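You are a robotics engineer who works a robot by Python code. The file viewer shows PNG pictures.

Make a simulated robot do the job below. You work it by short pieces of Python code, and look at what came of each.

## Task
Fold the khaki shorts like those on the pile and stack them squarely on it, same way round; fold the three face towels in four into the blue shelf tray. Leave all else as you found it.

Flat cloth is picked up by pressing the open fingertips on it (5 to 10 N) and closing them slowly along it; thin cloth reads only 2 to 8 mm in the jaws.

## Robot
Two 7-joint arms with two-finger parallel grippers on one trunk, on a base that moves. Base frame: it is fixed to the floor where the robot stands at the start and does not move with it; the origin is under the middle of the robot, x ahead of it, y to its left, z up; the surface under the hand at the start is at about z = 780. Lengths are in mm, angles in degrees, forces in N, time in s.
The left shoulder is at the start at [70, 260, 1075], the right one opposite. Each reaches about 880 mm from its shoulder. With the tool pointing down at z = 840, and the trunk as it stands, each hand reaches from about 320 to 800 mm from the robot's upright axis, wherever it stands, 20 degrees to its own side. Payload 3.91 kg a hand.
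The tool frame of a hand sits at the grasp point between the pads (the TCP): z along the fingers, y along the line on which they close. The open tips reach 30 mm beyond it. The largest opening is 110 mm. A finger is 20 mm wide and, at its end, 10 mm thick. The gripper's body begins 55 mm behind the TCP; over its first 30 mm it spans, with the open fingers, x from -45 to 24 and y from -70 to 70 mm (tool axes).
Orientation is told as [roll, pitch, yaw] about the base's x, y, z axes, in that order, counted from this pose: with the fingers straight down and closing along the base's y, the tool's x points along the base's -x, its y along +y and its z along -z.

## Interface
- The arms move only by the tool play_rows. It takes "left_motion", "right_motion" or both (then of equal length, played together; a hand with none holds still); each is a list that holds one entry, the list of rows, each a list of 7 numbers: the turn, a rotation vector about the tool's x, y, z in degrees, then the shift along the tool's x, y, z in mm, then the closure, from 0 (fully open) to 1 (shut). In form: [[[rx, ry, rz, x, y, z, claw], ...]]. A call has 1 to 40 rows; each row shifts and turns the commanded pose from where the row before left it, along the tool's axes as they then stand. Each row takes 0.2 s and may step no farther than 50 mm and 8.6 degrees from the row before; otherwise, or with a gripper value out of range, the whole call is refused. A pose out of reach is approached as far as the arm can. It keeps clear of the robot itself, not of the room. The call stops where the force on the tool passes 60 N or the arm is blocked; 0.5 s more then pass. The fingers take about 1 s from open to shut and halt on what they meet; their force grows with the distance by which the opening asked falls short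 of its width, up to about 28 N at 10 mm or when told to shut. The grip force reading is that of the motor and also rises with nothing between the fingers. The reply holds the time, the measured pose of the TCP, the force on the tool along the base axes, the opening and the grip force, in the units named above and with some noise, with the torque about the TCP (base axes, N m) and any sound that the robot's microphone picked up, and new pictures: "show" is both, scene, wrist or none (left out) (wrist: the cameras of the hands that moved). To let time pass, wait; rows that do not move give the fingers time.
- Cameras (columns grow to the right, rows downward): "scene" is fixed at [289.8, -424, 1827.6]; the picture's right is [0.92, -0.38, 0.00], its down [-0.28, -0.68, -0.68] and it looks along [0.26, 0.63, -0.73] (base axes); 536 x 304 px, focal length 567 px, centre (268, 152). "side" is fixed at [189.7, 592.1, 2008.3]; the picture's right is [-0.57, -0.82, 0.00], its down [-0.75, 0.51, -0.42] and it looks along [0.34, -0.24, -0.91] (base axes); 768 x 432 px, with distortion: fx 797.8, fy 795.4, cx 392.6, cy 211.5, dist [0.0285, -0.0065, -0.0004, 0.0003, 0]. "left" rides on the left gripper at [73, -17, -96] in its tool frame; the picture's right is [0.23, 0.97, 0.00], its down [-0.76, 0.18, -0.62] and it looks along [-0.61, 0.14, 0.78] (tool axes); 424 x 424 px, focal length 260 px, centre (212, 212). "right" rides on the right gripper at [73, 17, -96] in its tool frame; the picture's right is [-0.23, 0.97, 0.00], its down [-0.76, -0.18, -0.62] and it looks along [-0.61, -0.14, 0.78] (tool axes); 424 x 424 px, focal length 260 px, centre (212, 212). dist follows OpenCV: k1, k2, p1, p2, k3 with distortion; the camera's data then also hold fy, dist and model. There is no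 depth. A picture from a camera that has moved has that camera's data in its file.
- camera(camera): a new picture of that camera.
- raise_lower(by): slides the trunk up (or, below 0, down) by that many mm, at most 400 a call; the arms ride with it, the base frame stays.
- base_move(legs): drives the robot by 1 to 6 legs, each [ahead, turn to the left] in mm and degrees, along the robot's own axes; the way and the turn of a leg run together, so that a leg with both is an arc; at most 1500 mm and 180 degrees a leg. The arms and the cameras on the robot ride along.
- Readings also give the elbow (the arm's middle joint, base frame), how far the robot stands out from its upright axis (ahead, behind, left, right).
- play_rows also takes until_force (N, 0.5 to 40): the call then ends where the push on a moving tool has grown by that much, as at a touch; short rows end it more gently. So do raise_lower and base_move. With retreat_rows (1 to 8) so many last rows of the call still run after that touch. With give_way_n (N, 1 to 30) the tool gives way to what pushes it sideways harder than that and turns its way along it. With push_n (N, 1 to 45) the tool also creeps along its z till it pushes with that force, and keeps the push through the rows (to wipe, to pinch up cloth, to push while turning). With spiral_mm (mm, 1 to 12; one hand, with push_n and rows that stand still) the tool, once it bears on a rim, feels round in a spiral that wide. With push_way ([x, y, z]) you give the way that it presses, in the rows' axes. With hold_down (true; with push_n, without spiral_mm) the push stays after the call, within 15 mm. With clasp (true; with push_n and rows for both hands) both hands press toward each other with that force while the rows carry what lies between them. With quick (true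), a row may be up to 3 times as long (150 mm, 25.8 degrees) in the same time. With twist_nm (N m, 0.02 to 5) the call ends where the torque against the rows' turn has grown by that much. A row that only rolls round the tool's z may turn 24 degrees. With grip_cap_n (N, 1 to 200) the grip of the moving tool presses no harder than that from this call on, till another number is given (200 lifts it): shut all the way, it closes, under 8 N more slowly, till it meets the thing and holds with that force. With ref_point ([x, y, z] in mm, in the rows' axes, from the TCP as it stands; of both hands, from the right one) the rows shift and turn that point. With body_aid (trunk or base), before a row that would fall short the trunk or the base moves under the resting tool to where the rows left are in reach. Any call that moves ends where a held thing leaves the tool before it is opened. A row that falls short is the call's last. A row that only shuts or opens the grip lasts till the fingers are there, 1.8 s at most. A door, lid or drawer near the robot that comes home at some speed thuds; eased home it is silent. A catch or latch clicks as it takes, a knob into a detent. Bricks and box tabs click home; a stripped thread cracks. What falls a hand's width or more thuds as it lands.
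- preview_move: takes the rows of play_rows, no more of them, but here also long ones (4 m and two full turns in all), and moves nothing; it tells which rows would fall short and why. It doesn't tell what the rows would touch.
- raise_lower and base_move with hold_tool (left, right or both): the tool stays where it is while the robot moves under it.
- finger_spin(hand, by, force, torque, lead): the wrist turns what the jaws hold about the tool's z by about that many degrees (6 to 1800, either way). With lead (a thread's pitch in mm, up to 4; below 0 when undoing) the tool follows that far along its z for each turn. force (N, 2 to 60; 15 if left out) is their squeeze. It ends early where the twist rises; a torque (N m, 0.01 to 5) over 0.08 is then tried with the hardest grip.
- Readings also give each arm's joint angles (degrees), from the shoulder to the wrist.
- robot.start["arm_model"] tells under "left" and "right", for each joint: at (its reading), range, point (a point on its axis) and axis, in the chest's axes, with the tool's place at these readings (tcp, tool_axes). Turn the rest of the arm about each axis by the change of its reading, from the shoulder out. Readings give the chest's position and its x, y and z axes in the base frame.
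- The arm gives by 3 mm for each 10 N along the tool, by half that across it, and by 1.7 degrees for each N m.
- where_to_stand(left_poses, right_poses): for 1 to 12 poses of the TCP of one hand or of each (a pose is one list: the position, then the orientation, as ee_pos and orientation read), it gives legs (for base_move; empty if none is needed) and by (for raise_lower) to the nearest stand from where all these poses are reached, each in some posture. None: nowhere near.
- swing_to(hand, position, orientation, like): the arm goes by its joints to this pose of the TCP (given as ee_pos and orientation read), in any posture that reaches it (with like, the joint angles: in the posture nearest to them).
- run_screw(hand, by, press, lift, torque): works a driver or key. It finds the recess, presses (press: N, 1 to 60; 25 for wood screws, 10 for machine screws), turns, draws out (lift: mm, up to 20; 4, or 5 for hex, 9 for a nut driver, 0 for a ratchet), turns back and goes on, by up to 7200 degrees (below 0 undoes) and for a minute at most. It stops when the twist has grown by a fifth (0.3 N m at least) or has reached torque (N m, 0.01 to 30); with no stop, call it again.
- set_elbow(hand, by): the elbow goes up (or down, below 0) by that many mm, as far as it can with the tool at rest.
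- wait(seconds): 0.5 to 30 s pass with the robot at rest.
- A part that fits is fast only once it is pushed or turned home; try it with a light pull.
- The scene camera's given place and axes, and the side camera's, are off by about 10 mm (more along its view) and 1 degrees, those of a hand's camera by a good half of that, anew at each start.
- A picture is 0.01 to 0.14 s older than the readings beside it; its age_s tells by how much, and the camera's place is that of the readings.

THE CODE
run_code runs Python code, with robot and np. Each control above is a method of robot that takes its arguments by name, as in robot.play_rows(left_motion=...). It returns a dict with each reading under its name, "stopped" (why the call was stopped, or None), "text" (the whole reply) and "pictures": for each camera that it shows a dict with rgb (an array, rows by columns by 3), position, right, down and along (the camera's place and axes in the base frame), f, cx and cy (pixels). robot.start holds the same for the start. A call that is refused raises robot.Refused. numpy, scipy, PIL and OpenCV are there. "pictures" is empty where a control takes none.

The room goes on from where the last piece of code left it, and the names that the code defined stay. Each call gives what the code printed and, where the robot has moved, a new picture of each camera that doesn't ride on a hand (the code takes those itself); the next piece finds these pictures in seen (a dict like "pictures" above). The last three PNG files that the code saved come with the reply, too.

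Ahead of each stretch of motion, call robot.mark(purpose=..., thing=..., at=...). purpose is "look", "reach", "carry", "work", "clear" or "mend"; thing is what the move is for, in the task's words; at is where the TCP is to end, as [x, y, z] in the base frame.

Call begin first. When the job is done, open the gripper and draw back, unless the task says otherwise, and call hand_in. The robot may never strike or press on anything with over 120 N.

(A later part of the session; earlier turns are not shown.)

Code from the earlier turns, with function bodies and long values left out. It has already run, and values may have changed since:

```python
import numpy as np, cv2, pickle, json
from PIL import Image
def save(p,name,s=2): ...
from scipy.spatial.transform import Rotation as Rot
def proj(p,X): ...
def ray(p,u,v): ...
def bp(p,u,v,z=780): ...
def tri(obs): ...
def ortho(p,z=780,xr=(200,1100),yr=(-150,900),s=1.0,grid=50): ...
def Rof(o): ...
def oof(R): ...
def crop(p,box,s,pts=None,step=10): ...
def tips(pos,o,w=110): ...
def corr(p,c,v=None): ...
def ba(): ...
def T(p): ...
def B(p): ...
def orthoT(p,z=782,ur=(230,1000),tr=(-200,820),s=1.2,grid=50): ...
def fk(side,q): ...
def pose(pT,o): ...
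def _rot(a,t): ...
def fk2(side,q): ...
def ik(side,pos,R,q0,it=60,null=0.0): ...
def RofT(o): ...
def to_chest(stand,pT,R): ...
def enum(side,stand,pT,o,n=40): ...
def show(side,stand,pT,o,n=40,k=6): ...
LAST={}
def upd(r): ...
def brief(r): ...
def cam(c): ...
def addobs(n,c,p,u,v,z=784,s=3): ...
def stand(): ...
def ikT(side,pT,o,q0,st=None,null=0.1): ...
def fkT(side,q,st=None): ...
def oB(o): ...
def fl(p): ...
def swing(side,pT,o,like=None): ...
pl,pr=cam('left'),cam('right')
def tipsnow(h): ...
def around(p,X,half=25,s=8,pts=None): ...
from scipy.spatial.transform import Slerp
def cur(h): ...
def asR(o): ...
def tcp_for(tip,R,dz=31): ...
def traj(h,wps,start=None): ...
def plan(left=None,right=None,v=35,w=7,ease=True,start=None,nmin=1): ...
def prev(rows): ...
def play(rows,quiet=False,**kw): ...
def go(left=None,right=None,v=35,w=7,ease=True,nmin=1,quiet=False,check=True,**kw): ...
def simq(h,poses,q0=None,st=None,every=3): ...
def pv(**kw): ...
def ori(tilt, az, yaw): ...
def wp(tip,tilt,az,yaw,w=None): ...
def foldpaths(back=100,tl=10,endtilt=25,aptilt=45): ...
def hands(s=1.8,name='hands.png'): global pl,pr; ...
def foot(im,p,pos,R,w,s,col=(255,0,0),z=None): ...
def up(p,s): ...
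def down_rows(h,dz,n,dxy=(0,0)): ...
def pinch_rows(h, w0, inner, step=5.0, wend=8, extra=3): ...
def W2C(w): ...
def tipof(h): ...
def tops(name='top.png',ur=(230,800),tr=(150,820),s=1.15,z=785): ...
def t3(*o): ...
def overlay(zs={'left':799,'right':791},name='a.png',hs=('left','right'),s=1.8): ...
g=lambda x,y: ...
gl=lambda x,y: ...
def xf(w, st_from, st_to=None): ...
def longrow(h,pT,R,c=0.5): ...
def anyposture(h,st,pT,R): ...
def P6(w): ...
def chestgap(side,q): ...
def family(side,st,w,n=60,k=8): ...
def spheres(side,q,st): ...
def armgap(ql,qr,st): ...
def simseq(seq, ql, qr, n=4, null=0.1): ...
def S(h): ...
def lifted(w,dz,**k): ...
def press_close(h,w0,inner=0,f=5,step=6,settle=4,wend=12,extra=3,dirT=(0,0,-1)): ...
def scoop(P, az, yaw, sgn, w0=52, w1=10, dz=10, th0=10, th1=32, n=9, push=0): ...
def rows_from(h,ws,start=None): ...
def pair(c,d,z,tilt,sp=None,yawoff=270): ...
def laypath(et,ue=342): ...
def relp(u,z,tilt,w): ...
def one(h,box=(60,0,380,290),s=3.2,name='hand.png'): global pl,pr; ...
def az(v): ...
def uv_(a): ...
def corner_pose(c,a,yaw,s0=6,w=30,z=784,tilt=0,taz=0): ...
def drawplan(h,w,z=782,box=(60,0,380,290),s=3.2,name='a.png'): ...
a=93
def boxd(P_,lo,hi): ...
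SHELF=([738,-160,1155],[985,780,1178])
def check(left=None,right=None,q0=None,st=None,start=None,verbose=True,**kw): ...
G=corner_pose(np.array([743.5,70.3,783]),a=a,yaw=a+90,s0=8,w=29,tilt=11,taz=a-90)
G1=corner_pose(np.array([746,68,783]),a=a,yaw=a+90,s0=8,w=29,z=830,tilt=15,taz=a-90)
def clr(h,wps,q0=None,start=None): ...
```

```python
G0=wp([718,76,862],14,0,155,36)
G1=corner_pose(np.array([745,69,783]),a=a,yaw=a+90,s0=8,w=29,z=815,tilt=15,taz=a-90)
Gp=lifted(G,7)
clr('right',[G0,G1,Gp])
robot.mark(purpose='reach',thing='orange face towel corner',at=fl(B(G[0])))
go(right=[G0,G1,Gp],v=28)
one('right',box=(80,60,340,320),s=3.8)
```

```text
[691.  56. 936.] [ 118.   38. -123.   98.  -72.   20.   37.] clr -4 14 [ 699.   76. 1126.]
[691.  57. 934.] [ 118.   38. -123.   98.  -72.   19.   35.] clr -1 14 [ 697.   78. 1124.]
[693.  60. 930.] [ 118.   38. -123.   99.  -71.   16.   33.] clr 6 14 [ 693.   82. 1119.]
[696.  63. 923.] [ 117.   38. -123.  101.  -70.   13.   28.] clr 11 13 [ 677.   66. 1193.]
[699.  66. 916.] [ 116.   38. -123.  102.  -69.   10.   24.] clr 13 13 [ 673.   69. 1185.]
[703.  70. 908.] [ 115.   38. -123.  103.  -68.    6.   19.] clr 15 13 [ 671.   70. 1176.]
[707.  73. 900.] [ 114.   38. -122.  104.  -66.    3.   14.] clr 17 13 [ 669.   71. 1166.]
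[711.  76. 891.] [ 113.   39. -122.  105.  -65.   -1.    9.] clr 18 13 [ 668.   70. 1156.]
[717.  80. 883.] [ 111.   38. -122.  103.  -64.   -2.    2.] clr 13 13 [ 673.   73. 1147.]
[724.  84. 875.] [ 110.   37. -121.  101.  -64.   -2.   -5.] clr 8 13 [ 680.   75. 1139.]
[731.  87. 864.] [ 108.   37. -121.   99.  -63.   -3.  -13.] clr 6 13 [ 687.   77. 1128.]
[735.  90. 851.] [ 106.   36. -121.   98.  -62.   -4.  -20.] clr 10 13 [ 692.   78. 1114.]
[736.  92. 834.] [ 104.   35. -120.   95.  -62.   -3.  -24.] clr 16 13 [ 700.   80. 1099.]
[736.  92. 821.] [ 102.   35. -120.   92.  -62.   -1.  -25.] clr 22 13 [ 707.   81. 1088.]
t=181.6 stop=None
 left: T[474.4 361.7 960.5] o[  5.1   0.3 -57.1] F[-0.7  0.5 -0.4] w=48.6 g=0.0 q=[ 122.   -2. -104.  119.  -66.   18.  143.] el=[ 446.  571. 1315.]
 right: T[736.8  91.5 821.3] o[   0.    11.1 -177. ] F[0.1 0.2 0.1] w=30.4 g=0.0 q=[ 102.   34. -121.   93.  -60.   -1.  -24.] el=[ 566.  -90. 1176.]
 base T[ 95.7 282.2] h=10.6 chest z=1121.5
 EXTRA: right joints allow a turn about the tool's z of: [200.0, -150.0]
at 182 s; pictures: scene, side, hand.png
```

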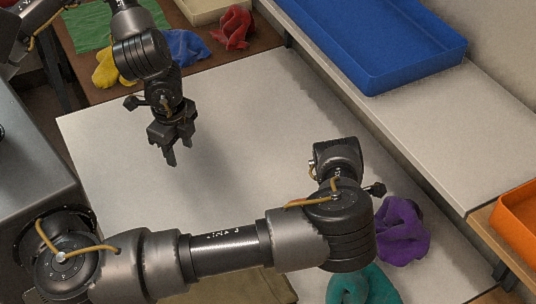

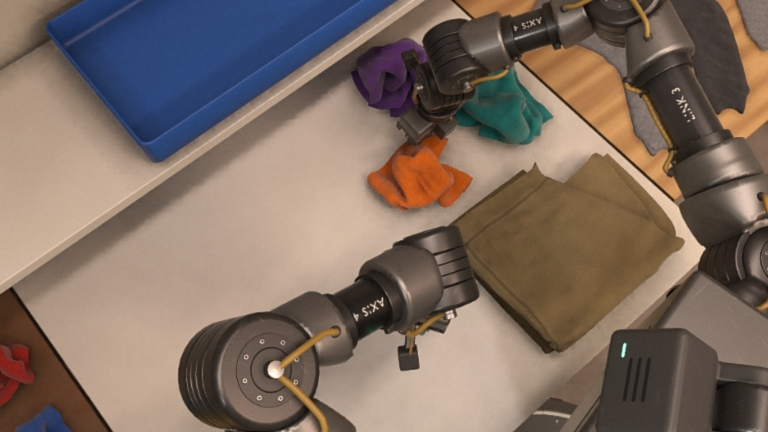

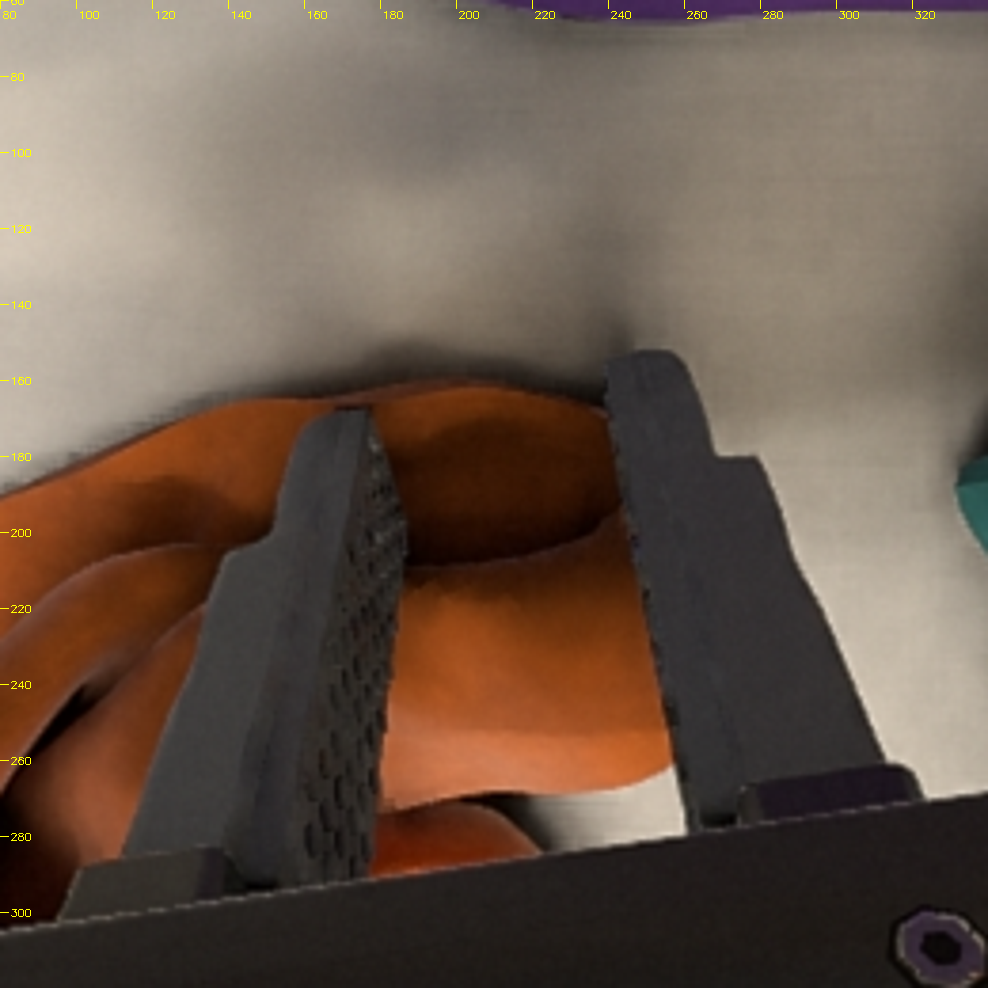

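```python
r=press_close('right',29,inner=-1,f=5.5,step=5,settle=5,wend=12,extra=3)
one('right',box=(80,60,340,320),s=3.8)
```

```text
t=189.2 stop=None
 left: T[473.9 362.  961. ] o[  5.1   0.3 -57.1] F[-0.6  0.5 -0.3] w=48.6 g=0.0 q=[ 122.   -2. -104.  119.  -66.   18.  143.] el=[ 446.  571. 1315.]
 right: T[736.6 101.3 814.5] o[  -0.2   11.2 -177.1] F[-0.6 -1.   5.8] w=4.9 g=5.5 q=[ 101.   33. -121.   92.  -60.   -2.  -24.] el=[ 570.  -83. 1170.]
 base T[ 95.7 282.2] h=10.6 chest z=1121.5
 EXTRA: right joints allow a turn about the tool's z of: [200.0, -150.0]
at 189 s; pictures: scene, side, hand.png
```

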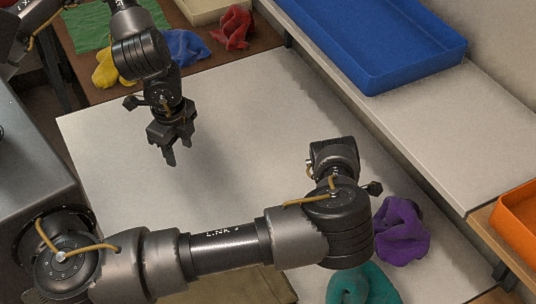

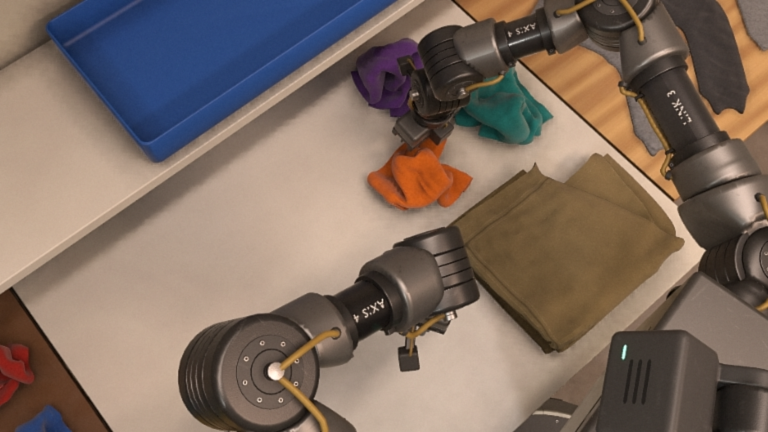

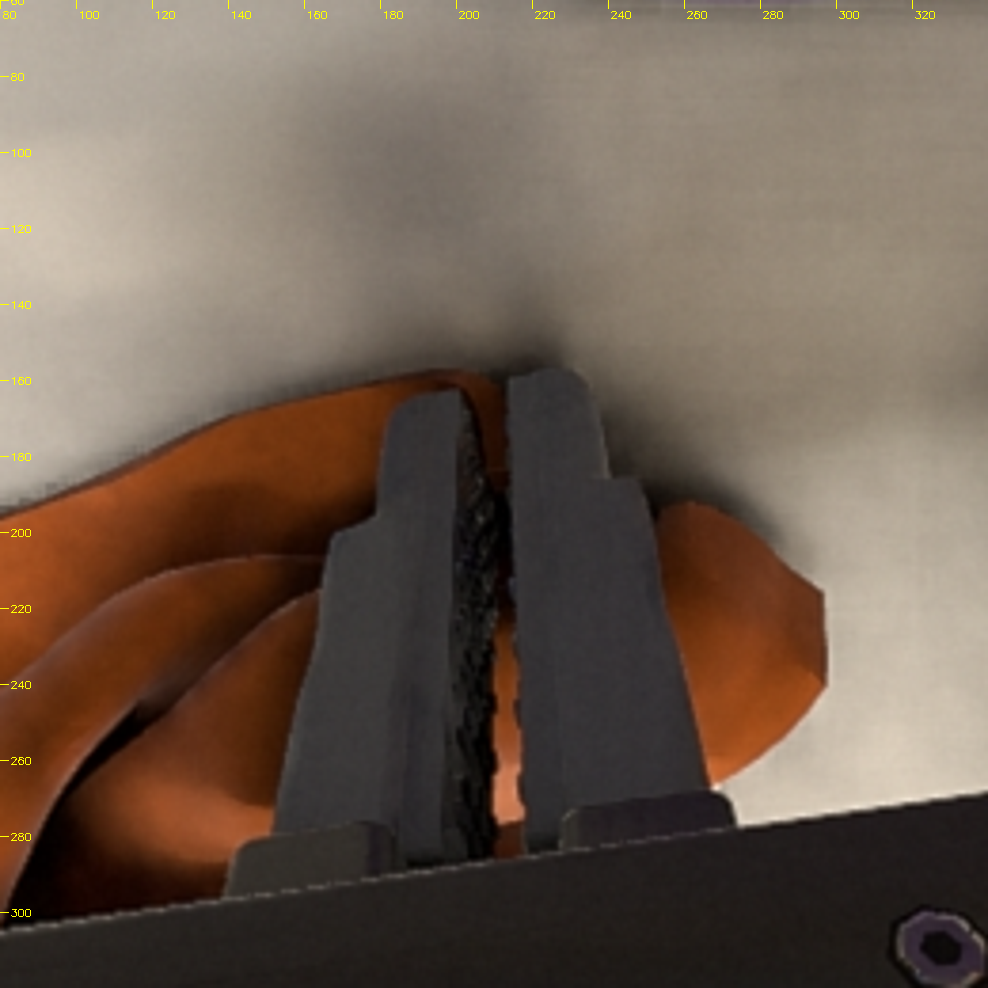

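```python
Rw=[wp([728,125,815],16,5,180),wp([665,200,920],20,30,165),wp([585,270,1090],30,65,145),wp([540,300,1250],45,85,130)]
Lw=[wp([470,385,935],12,-85,-60,49),wp([480,450,950],35,-85,-72,49),wp([490,490,970],60,-85,-82,49),wp([500,495,985],78,-82,-82,49)]
q=check(left=Lw,right=Rw)
clr('right',Rw)
print(pv(left=Lw,right=Rw))
```

```text
n 20 err 0.0 armgap 217.0 @ 0 shelf L/R [209.  24.] table [135.   1.] 
 qL [ 81.  65. -93. 121. -13.  33.  71.] qR [133.  38. -81. 110. -57.  35.  74.]
[737. 101. 814.] [ 101.   34. -120.   92.  -61.   -2.  -24.] clr 28 13 [ 708.   89. 1080.]
[732. 108. 823.] [ 101.   34. -118.   94.  -62.   -4.  -22.] clr 25 13 [ 700.   94. 1088.]
[722. 122. 841.] [ 102.   34. -116.  100.  -64.   -8.  -15.] clr 24 13 [ 682.  107. 1104.]
[707. 139. 865.] [ 104.   34. -114.  104.  -66.   -8.   -7.] clr 27 13 [ 665.  119. 1127.]
[692. 157. 889.] [ 106.   34. -111.  108.  -68.   -7.    1.] clr 39 13 [ 647.  130. 1150.]
[676. 174. 914.] [ 109.   33. -109.  112.  -68.   -5.    9.] clr 57 13 [ 629.  140. 1174.]
[661. 189. 939.] [ 111.   33. -107.  116.  -69.   -4.   17.] clr 78 13 [ 609.  148. 1198.]
[647. 203. 965.] [ 114.   33. -105.  118.  -69.   -1.   23.] clr 76 24 [ 684.  143. 1070.]
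[633. 215. 993.] [ 117.   33. -103.  120.  -68.    3.   29.] clr 68 24 [ 670.  147. 1093.]
[ 619.  227. 1021.] [ 120.   33. -101.  121.  -67.    7.   35.] clr 68 24 [ 655.  151. 1115.]
[ 605.  237. 1050.] [122.  34. -98. 122. -66.  10.  41.] clr 75 24 [ 641.  154. 1138.]
[ 592.  247. 1080.] [125.  34. -96. 122. -65.  13.  47.] clr 87 24 [ 627.  156. 1160.]
[ 581.  254. 1110.] [127.  35. -94. 122. -64.  17.  53.] clr 100 24 [ 614.  157. 1183.]
[ 571.  261. 1140.] [129.  36. -91. 121. -62.  21.  57.] clr 113 24 [ 604.  158. 1205.]
[ 562.  266. 1171.] [130.  37. -89. 119. -61.  25.  61.] clr 127 24 [ 595.  158. 1227.]
[ 553.  271. 1203.] [131.  37. -86. 116. -60.  29.  65.] clr 143 24 [ 586.  159. 1249.]
[ 545.  275. 1236.] [132.  38. -84. 114. -58.  32.  69.] clr 161 24 [ 578.  159. 1271.]
[ 540.  277. 1260.] [133.  38. -82. 111. -58.  34.  73.] clr 176 24 [ 572.  159. 1289.]
[ 538.  278. 1272.] [133.  38. -81. 110. -57.  35.  74.] clr 183 24 [ 569.  158. 1297.]
every row is in reach
at 189 s; pictures: scene, side
```

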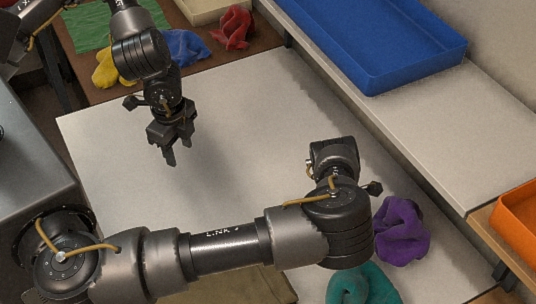

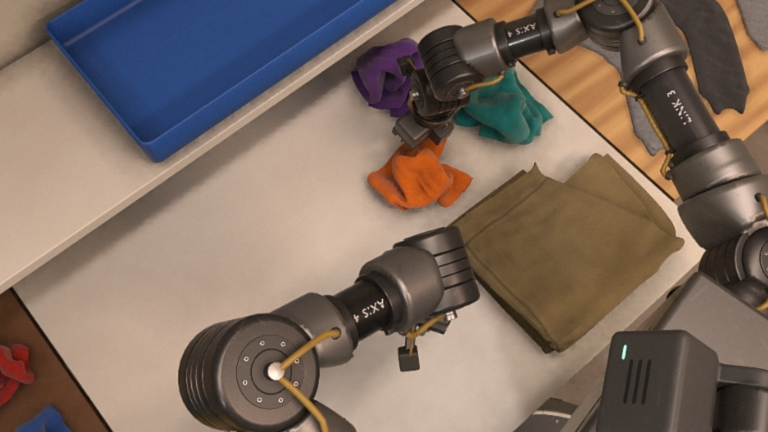

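```python
robot.mark(purpose='carry',thing='orange face towel, lifted by a corner to hang free',at=fl(B(Rw[-1][0])))
go(left=Lw,right=Rw,v=30)
hands()
```

```text
t=193.9 stop=None
 left: T[496.1 525.  990.8] o[  1.2 -77.8 -83.2] F[-0.4  0.7 -0.4] w=48.6 g=0.0 q=[ 84.  65. -97. 122. -11.  33.  71.] el=[ 244.  909. 1098.]
 right: T[ 538.   280.3 1269.1] o[-34.9 -29.9 139.5] F[-0.5 -0.9  0.8] w=2.7 g=28.3 q=[132.  38. -79. 110. -59.  35.  74.] el=[ 479. -123. 1338.]
 base T[ 95.7 282.2] h=10.6 chest z=1120.1
 EXTRA: left joints allow a turn about the tool's z of: [240.0, -100.0] | right joints allow a turn about the tool's z of: [100.0, -250.0]
at 194 s; pictures: scene, side, hands.png
```

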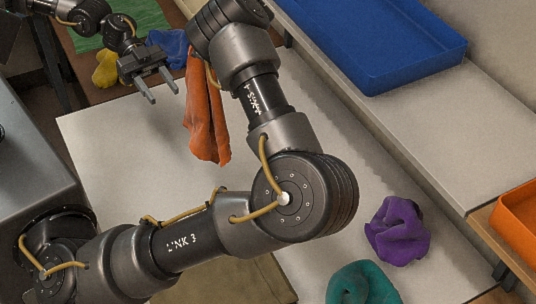

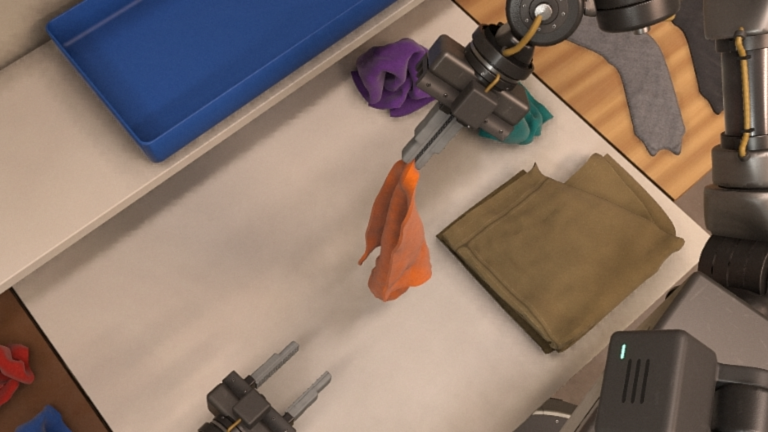

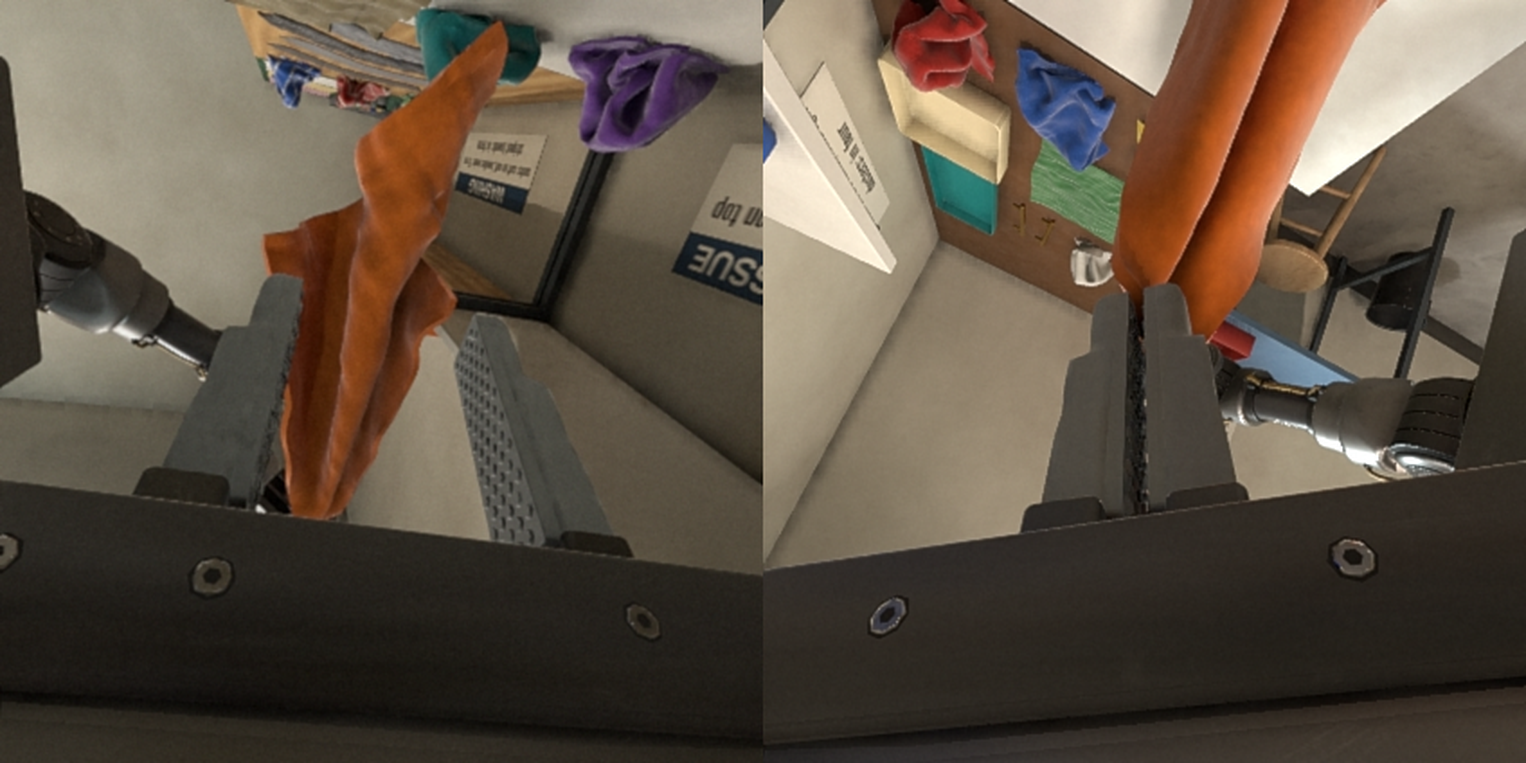

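```python
ps,pd=cam('scene'),cam('side');pl=cam('left')
A_=crop(ps,(160,30,260,180),6.4);B_=crop(pd,(340,150,450,310),6)
Image.fromarray(np.hstack([A_,B_])).save('a.png')
Image.fromarray(crop(pl,(120,0,320,300),3.6,step=20)).save('b.png')
```

```text
at 197 s; pictures: a.png, b.png
```

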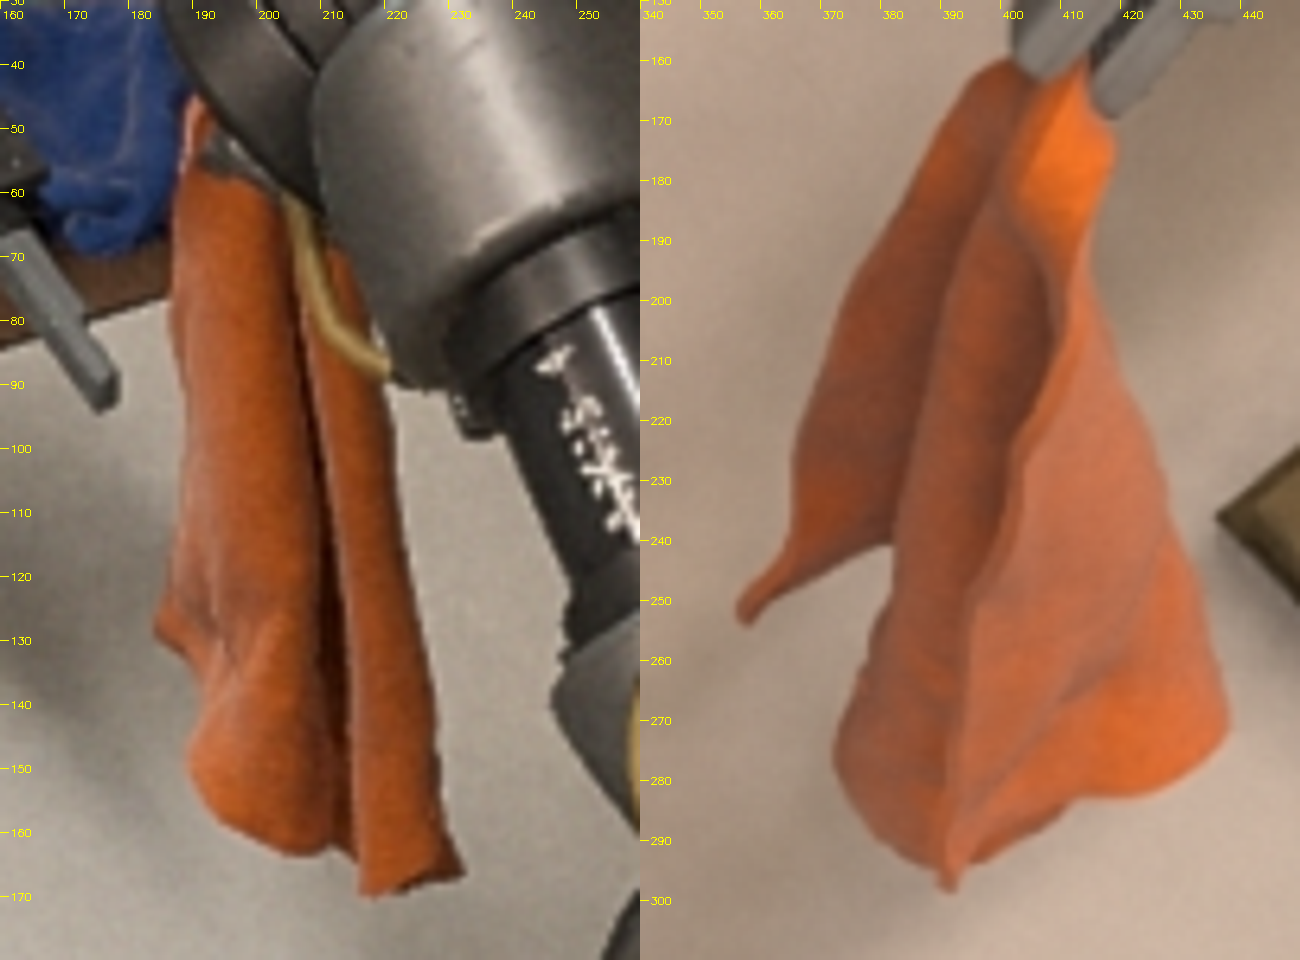

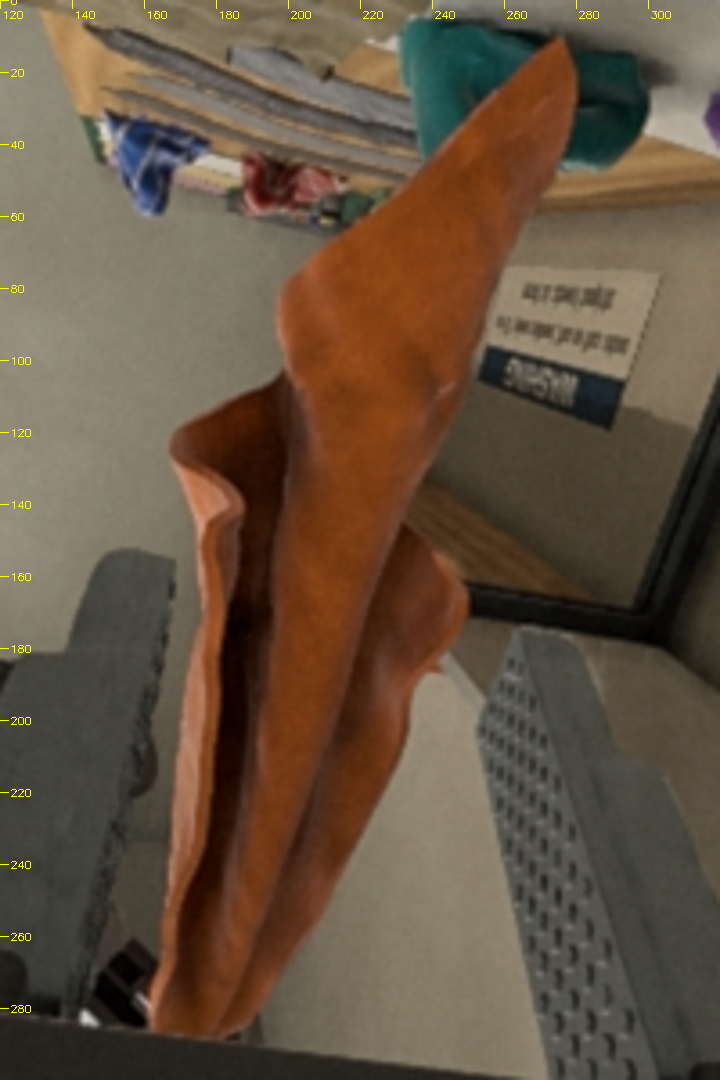

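```python
def three(bs=(160,30,260,180),bd=(340,150,450,310),bl=(120,0,320,300),H=900,name='a.png',h='left'):
    global ps,pd,pl,pr
    ps,pd=cam('scene'),cam('side');p=cam(h)
    if h=='left': pl=p
    else: pr=p
    ims=[crop(q,b,H/(b[3]-b[1])+1e-6,step=st) for q,b,st in((ps,bs,10),(pd,bd,10),(p,bl,20))]
    hh=min(i.shape[0] for i in ims);Image.fromarray(np.hstack([i[:hh] for i in ims])).save(name)
old=pl['rgb'].astype(float)
three(H=800)
print(np.abs(pl['rgb']-old).mean())
print(LAST['time_s'],cur('right')[0],cur('left')[0])
```

```text
8.24314517325264
193.9 [ 538.   280.3 1269.1] [496.1 525.  990.8]
at 200 s; pictures: a.png
```

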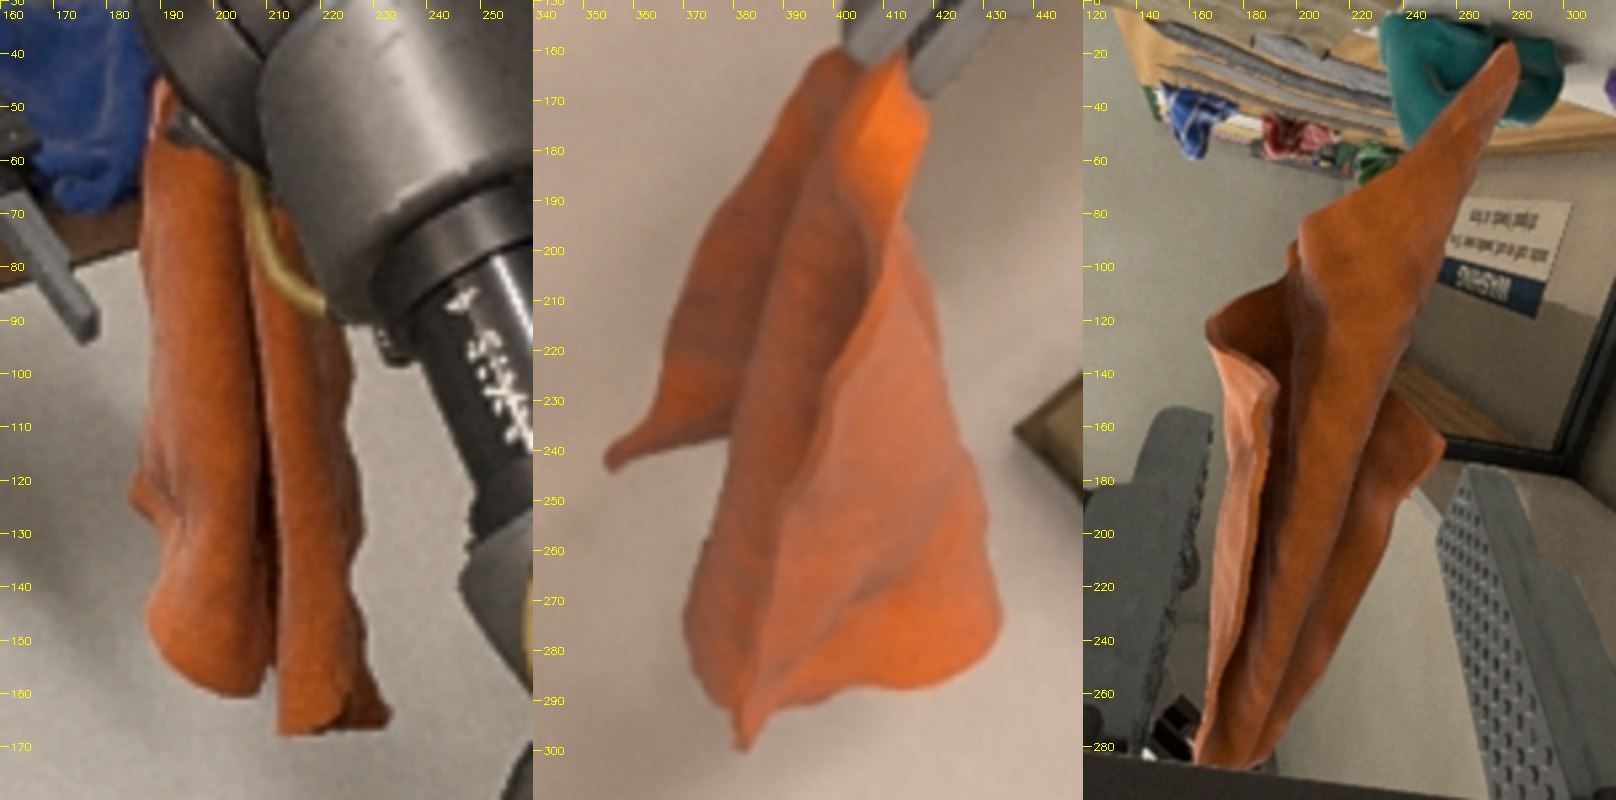

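```python
Bc=t3((pd,382,300),(pl,193,144),(ps,184.5,124))
Bc2=t3((pd,382,300),(pl,193,144))
Dc=t3((pd,355,243),(pl,244,186))
Cc=t3((pl,281,16),(ps,233,163))
E1=t3((pd,433,273),(pl,166,124))
print(tipof('right'))
A0=tipof('right')
print(np.linalg.norm(Bc-A0),np.linalg.norm(Dc-A0),np.linalg.norm(Cc-A0))
for nm,p in(('s',ps),('d',pd),('l',pl)): print(nm,proj(p,B(np.array([Bc,Dc,Cc,E1,A0])))[0].round(1).tolist())
```

```text
[503.1 378.7 994.9] [array([-1.7,  0.6]), array([-3.2,  1.3]), array([1.3, 0.9])]
[504.5 376.4 993.3] [array([-1. , -0.8]), array([-1.7, -0.8])]
[ 576.5  361.1 1034.7] [array([-0.3, -0.1]), array([-0.3, -0.2])]
[582.5 333.1 869.6] [array([5.3, 6.1]), array([-2.2,  2.5])]
[485.2 298.4 993.8] [array([1.2, 1.2]), array([1.8, 0.8])]
[ 539.9  302.  1247.1]
266.06010506939106 223.4846872209528 381.10977999719404
s [[185.8, 124.9], [219.9, 105.4], [230.8, 165.5], [192.8, 152.8], [209.2, 42.1]]
d [[380.3, 300.6], [354.7, 242.9], [371.5, 269.3], [434.2, 274.2], [409.1, 162.0]]
l [[189.8, 145.3], [243.7, 185.8], [286.3, 22.1], [167.8, 124.8], [179.0, 285.2]]
at 200 s; pictures: none, as the robot has not moved
```

```python
aB=-102
tipB=np.array([504,378,994.])+uv_(aB)*32+[0,0,15]
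Gb=wp(tipB,90,aB,aB,36)
Gb0=wp(tipB-uv_(aB)*65,89,aB,aB,38)
q=check(left=[Gb0,Gb]);print(pv(left=[Gb0,Gb]))
robot.mark(purpose='reach',thing='second corner of the orange face towel',at=fl(B(Gb[0])))
go(left=[Gb0],v=25,w=5)
three(bl=(100,0,340,300),H=800)
```

```text
n 9 err 0.0 armgap 217.0 @ 8 shelf L/R [161. 183.] table [130. 347.] 
 qL [ 77.  40. -91. 112.  -6.  40.  73.] qR [132.  38. -79. 110. -59.  35.  74.]
every row is in reach
t=201.3 stop=None
 left: T[ 517.2  439.8 1009.6] o[ -7.3 -89.3 -94.9] F[ 0.   0.8 -0.2] w=38.6 g=0.1 q=[ 79.  46. -94. 108.  -5.  50.  73.] el=[ 349.  849. 1070.]
 right: T[ 538.   280.3 1268.8] o[-34.9 -29.9 139.5] F[-0.5 -1.4  0.4] w=2.7 g=28.1 q=[132.  38. -79. 111. -58.  34.  75.] el=[ 480. -124. 1340.]
 base T[ 95.7 282.2] h=10.6 chest z=1124.8
 EXTRA: left joints allow a turn about the tool's z of: [260.0, -100.0]
at 202 s; pictures: scene, side, a.png
```

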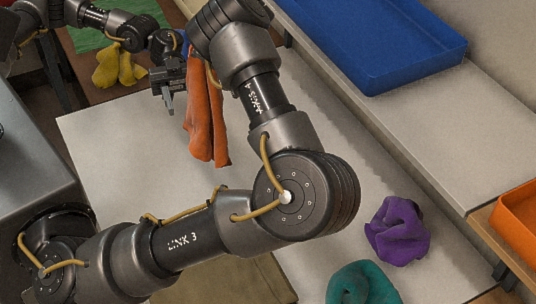

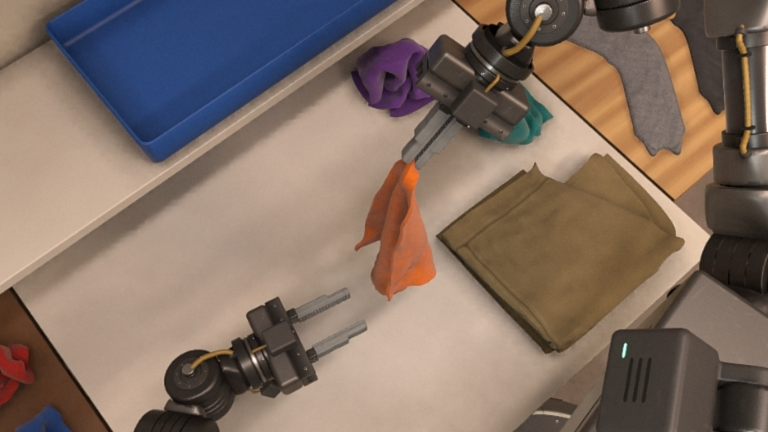

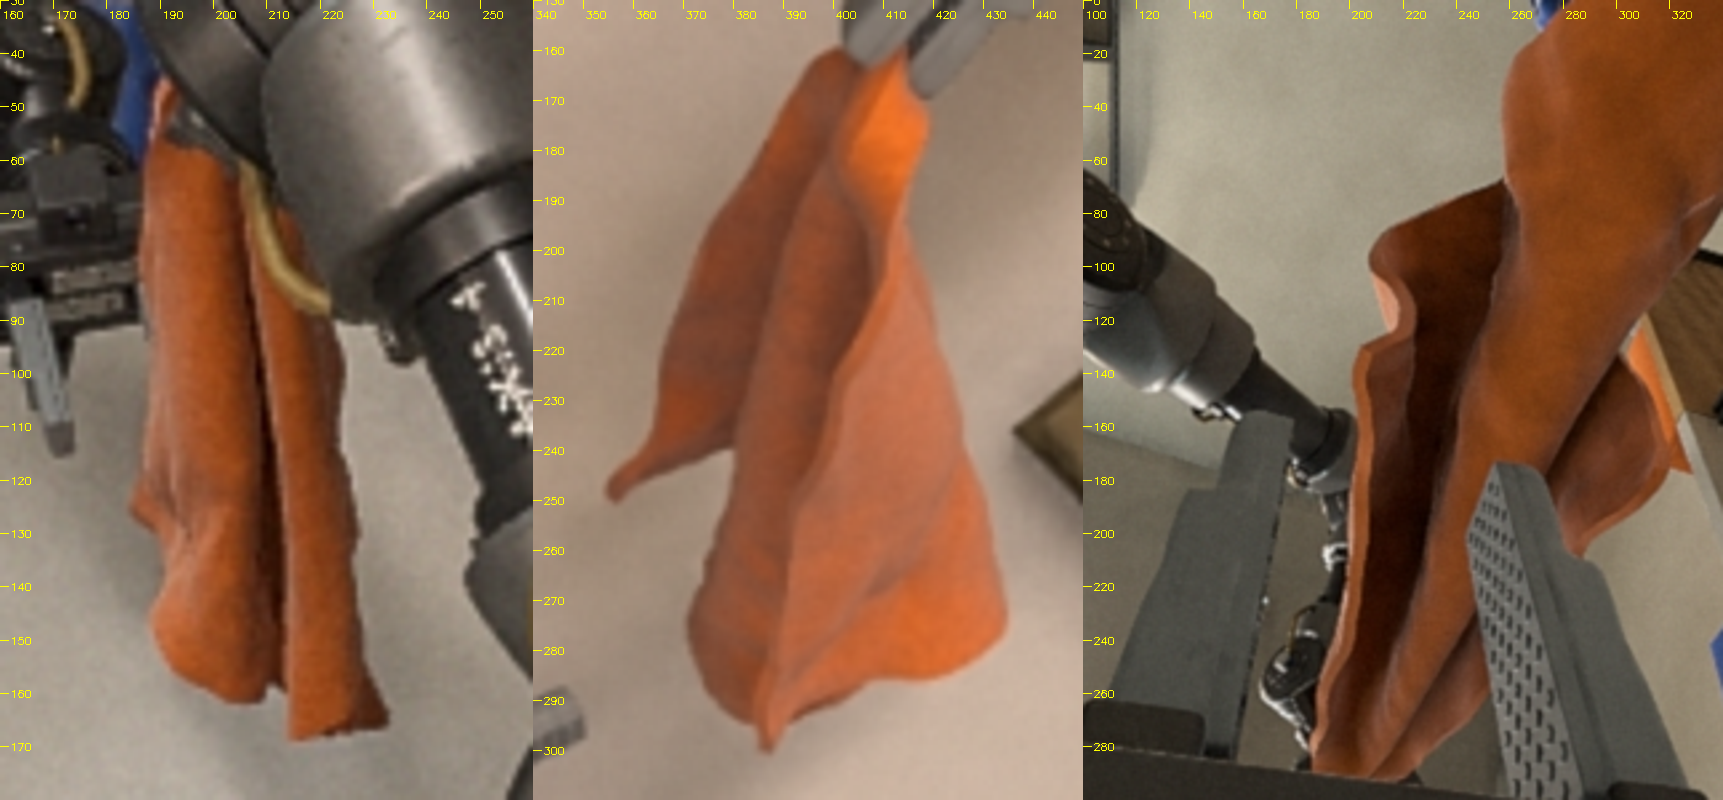

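```python
Bc=t3((pd,386.5,300.5),(pl,205,130),(ps,184.5,125.5))
Bc=t3((pd,386.5,300.5),(pl,205,130))
E2=t3((pd,405,287),(pl,222,115))
E1=t3((pd,434,277),(pl,209,94))
Dc=t3((pd,355,249),(pl,328,177))
Dc=t3((pd,355,249),(pl,283,207))
print(az(E1-Bc))
```

```text
[496.9 373.2 998.8] [array([-0.2,  0.1]), array([1.9, 2. ]), array([-0.6,  0.6])]
[496.2 372.9 998.1] [array([0.4, 0.5]), array([1.1, 0.7])]
[498.7 340.8 995. ] [array([-1. , -1.3]), array([-2.6, -1.6])]
[482.2 301.3 994. ] [array([0. , 0.1]), array([0.1, 0.1])]
[ 581.9  361.8 1007.2] [array([-2.2, -1.1]), array([-3.9, -3.1])]
[ 566.5  367.1 1040.1] [array([0.8, 0.5]), array([1.3, 1.1])]
-101.08722440318863
at 202 s; pictures: none, as the robot has not moved
```

```python
aB=-96
tipB=np.array([498,342,1012.])
Gb=wp(tipB,90,aB,aB,34)
robot.mark(purpose='reach',thing='second corner of the orange face towel',at=fl(B(Gb[0])))
go(left=[Gb,(Gb[0]+[0,-1.5,0],Gb[1],0)],v=20,w=5)
play({'left':[[0,0,0,0,0,0,1.0]]*2},quiet=True);brief(robot.wait(seconds=0.5))
three(bd=(320,150,450,330),bl=(100,0,340,300),H=800)
```

```text
t=205.2 stop=None
 left: T[ 502.2  372.1 1012.6] o[-104.9  -89.6    9.1] F[-0.2  0.8  0. ] w=3.5 g=17.0 q=[ 76.  42. -91. 117.  -4.  30.  74.] el=[ 368.  829. 1050.]
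 right: T[ 538.1  280.2 1268.7] o[-34.9 -29.9 139.5] F[-0.4 -1.5  0.5] w=2.7 g=28.6 q=[132.  38. -79. 111. -58.  34.  75.] el=[ 480. -124. 1340.]
 base T[ 95.7 282.2] h=10.6 chest z=1124.8
 EXTRA: left joints allow a turn about the tool's z of: [250.0, -100.0]
t=206.3 stop=None
 left: T[ 502.2  372.2 1012.6] o[-105.6  -89.6    9.7] F[-0.3  1.1 -0.1] w=3.5 g=17.0 q=[ 76.  42. -91. 117.  -4.  30.  74.] el=[ 368.  829. 1050.]
 right: T[ 538.1  280.2 1268.7] o[-34.9 -29.9 139.5] F[-0.3 -1.5  0.3] w=2.7 g=28.7 q=[132.  38. -79. 111. -58.  34.  75.] el=[ 480. -124. 1340.]
 base T[ 95.7 282.2] h=10.6 chest z=1124.8
at 207 s; pictures: scene, side, a.png
```

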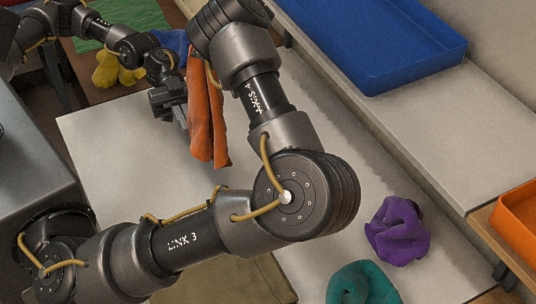

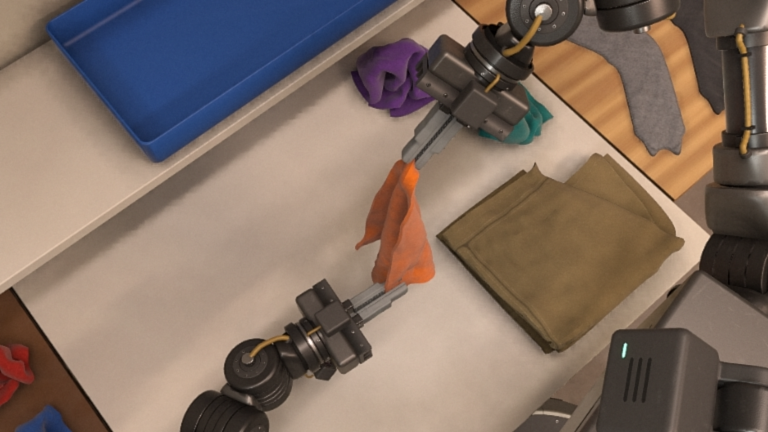

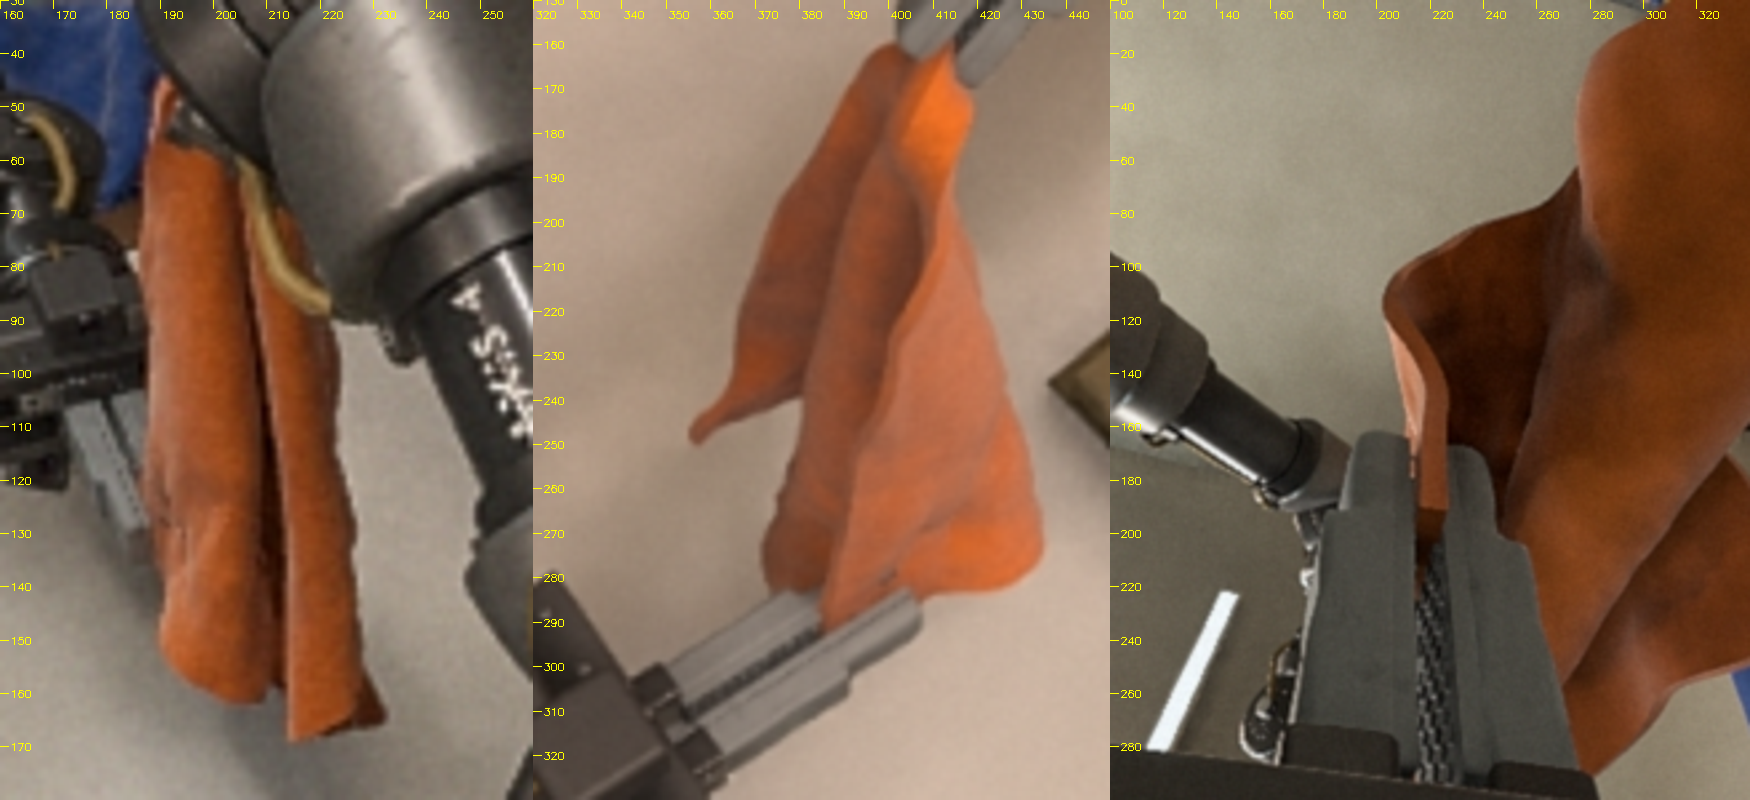

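```python
def u3(a_): return np.array([np.cos(np.radians(a_)),np.sin(np.radians(a_)),0.])
def hw(tip,d,a_,b_,bz,yaw,w=None):
    # lean b_ toward azimuth bz, then lean a_ toward azimuth d
    ax=np.array([np.sin(np.radians(d)),-np.cos(np.radians(d)),0])
    R=Rot.from_rotvec(ax*np.radians(a_)).as_matrix()@ori(b_,bz,yaw);return (tcp_for(tip,R),R,w)
def two(c,d,s,h,a_,sp,bl=17,br=20,yl=270,yr=110,w=None):
    m=np.array([c[0],c[1],780+h])+u3(d)*s;n=u3(d+90)
    return hw(m+n*sp/2,d,a_,bl,d-90,d+yl,w),hw(m-n*sp/2,d,a_,br,d+90,d+yr,w)
def chain(Ls,Rs,q0,st=None,label=''):
    st=st or stand();q=dict(q0);out=[]
    start={'left':(Ls[0][0],Ls[0][1]),'right':(Rs[0][0],Rs[0][1])}
    rows,poses=plan(Ls[1:],Rs[1:],start=start)
    for i in range(len(poses['left'][0])):
        e=0;ch=[]
        for h in q:
            q[h],e_,_=ikT(h,poses[h][0][i],poses[h][1][i],q[h],st,null=0.1);e=max(e,e_)
            a_,ra=spheres(h,q[h],st);Rz=Rot.from_euler('z',st[2],degrees=True).as_matrix()
            loc=(a_[6:]-[st[0],st[1],st[3]])@Rz;ch.append(min((boxd(loc,[-135,-174,-175],[135,174,105])-ra[6:]).min(),chestgap(h,q[h])-30))
            ch.append((boxd(a_,*SHELF)-ra).min())
        out.append((e,armgap(q['left'],q['right'],st)[0],*ch))
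    o=np.array(out);print(label,'err %.0f gap %.0f chest %.0f %.0f shelf %.0f %.0f'%(o[:,0].max(),o[:,1].min(),o[:,2].min(),o[:,4].min(),o[:,3].min(),o[:,5].min()),q['left'].round(),q['right'].round())
    return q
Lt=290
qn={h:np.array(LAST[h+'_joint angles'],float) for h in('left','right')}
def cw(h): return (*cur(h),None)
for d,c in((10,(470,380)),(20,(480,380)),(30,(500,370))):
    W=[two(c,d,0,300,0,245),two(c,d,145,115,-10,245),two(c,d,30,10,30,245)]
    q=chain([cw('left')]+[w[0] for w in W],[cw('right')]+[w[1] for w in W],qn,label=f'd={d} fold1')
    for e in(d-90,d+90):
        m=np.array([*c,780.])+u3(d)*Lt/4
        for lean in(15,):
            P=[]
            for s,h,a_ in((-130,40,0),(-130,3,0),(0,125,0),(125,20,28)):
                a2=-a_ # fingers point back toward the cloth's inside
                pl_=m+u3(e)*s+[0,0,h]+u3(d)*52;pr_=m+u3(e)*s+[0,0,h]-u3(d)*52
                P.append((hw(pl_,e,a2,lean,d+180,d+180),hw(pr_,e,a2,lean,d,d)))
            q1=dict(q)
            for h,w in zip(('left','right'),P[0]):
                # turn there step by step
                p0,R0=(W[-1][0] if h=='left' else W[-1][1])[:2]
                S=Slerp([0,1],Rot.from_matrix([R0,w[1]]))
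                for f in np.linspace(0,1,12): q1[h],_,_=ikT(h,p0+(w[0]-p0)*f,S(f).as_matrix(),q1[h],null=0.1)
            chain([p[0] for p in P],[p[1] for p in P],q1,label=f'   e={e} lean={lean}')
```

```text
d=10 fold1 err 0 gap 176 chest 88 80 shelf 67 6 [  91.   32. -116.  144.  -61.  -52.   96.] [  92.   20. -117.  141.  -64.  -54.   88.]
   e=-80 lean=15 err 125 gap -69 chest 16 16 shelf 34 90 [  98.  -23. -118.   59.  -84.   29.   -9.] [ 52.  36. -56. 135. -84. -29. 172.]
   e=100 lean=15 err 146 gap -65 chest 18 14 shelf 38 92 [  96.   31. -115.   90.  -51.   32.  -30.] [  93.  -23. -106.   73.  -84.    0.  172.]
d=20 fold1 err 8 gap 174 chest 63 71 shelf 96 -20 [ 108.    6. -147.  144.  -40.  -60.  121.] [  86.   33. -108.  134.  -50.  -43.   51.]
   e=-70 lean=15 err 113 gap -26 chest 17 16 shelf 23 90 [ 108.  -23. -147.   64.  -43.   57.   17.] [ 69.  38. -76. 128. -69. -21. 164.]
   e=110 lean=15 err 133 gap -25 chest 19 14 shelf 32 90 [  94.   39. -111.   98.  -50.   24.  -20.] [  94.  -23. -105.   80.  -84.   -4.  172.]
d=30 fold1 err 10 gap 168 chest 34 56 shelf 119 -42 [ 109.  -13. -147.  144.  -59.  -56.  165.] [  85.   38. -106.  124.  -42.  -28.   28.]
   e=-60 lean=15 err 107 gap 12 chest 18 23 shelf 11 91 [ 104.  -23. -147.   56.  -49.   61.   19.] [ 77.  39. -86. 117. -59.  -8. 146.]
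   e=120 lean=15 err 109 gap 13 chest 20 15 shelf 18 89 [  93.   43. -109.  105.  -48.   17.  -10.] [  96.  -23. -106.   88.  -84.   -7.  172.]
at 207 s; pictures: none, as the robot has not moved
```

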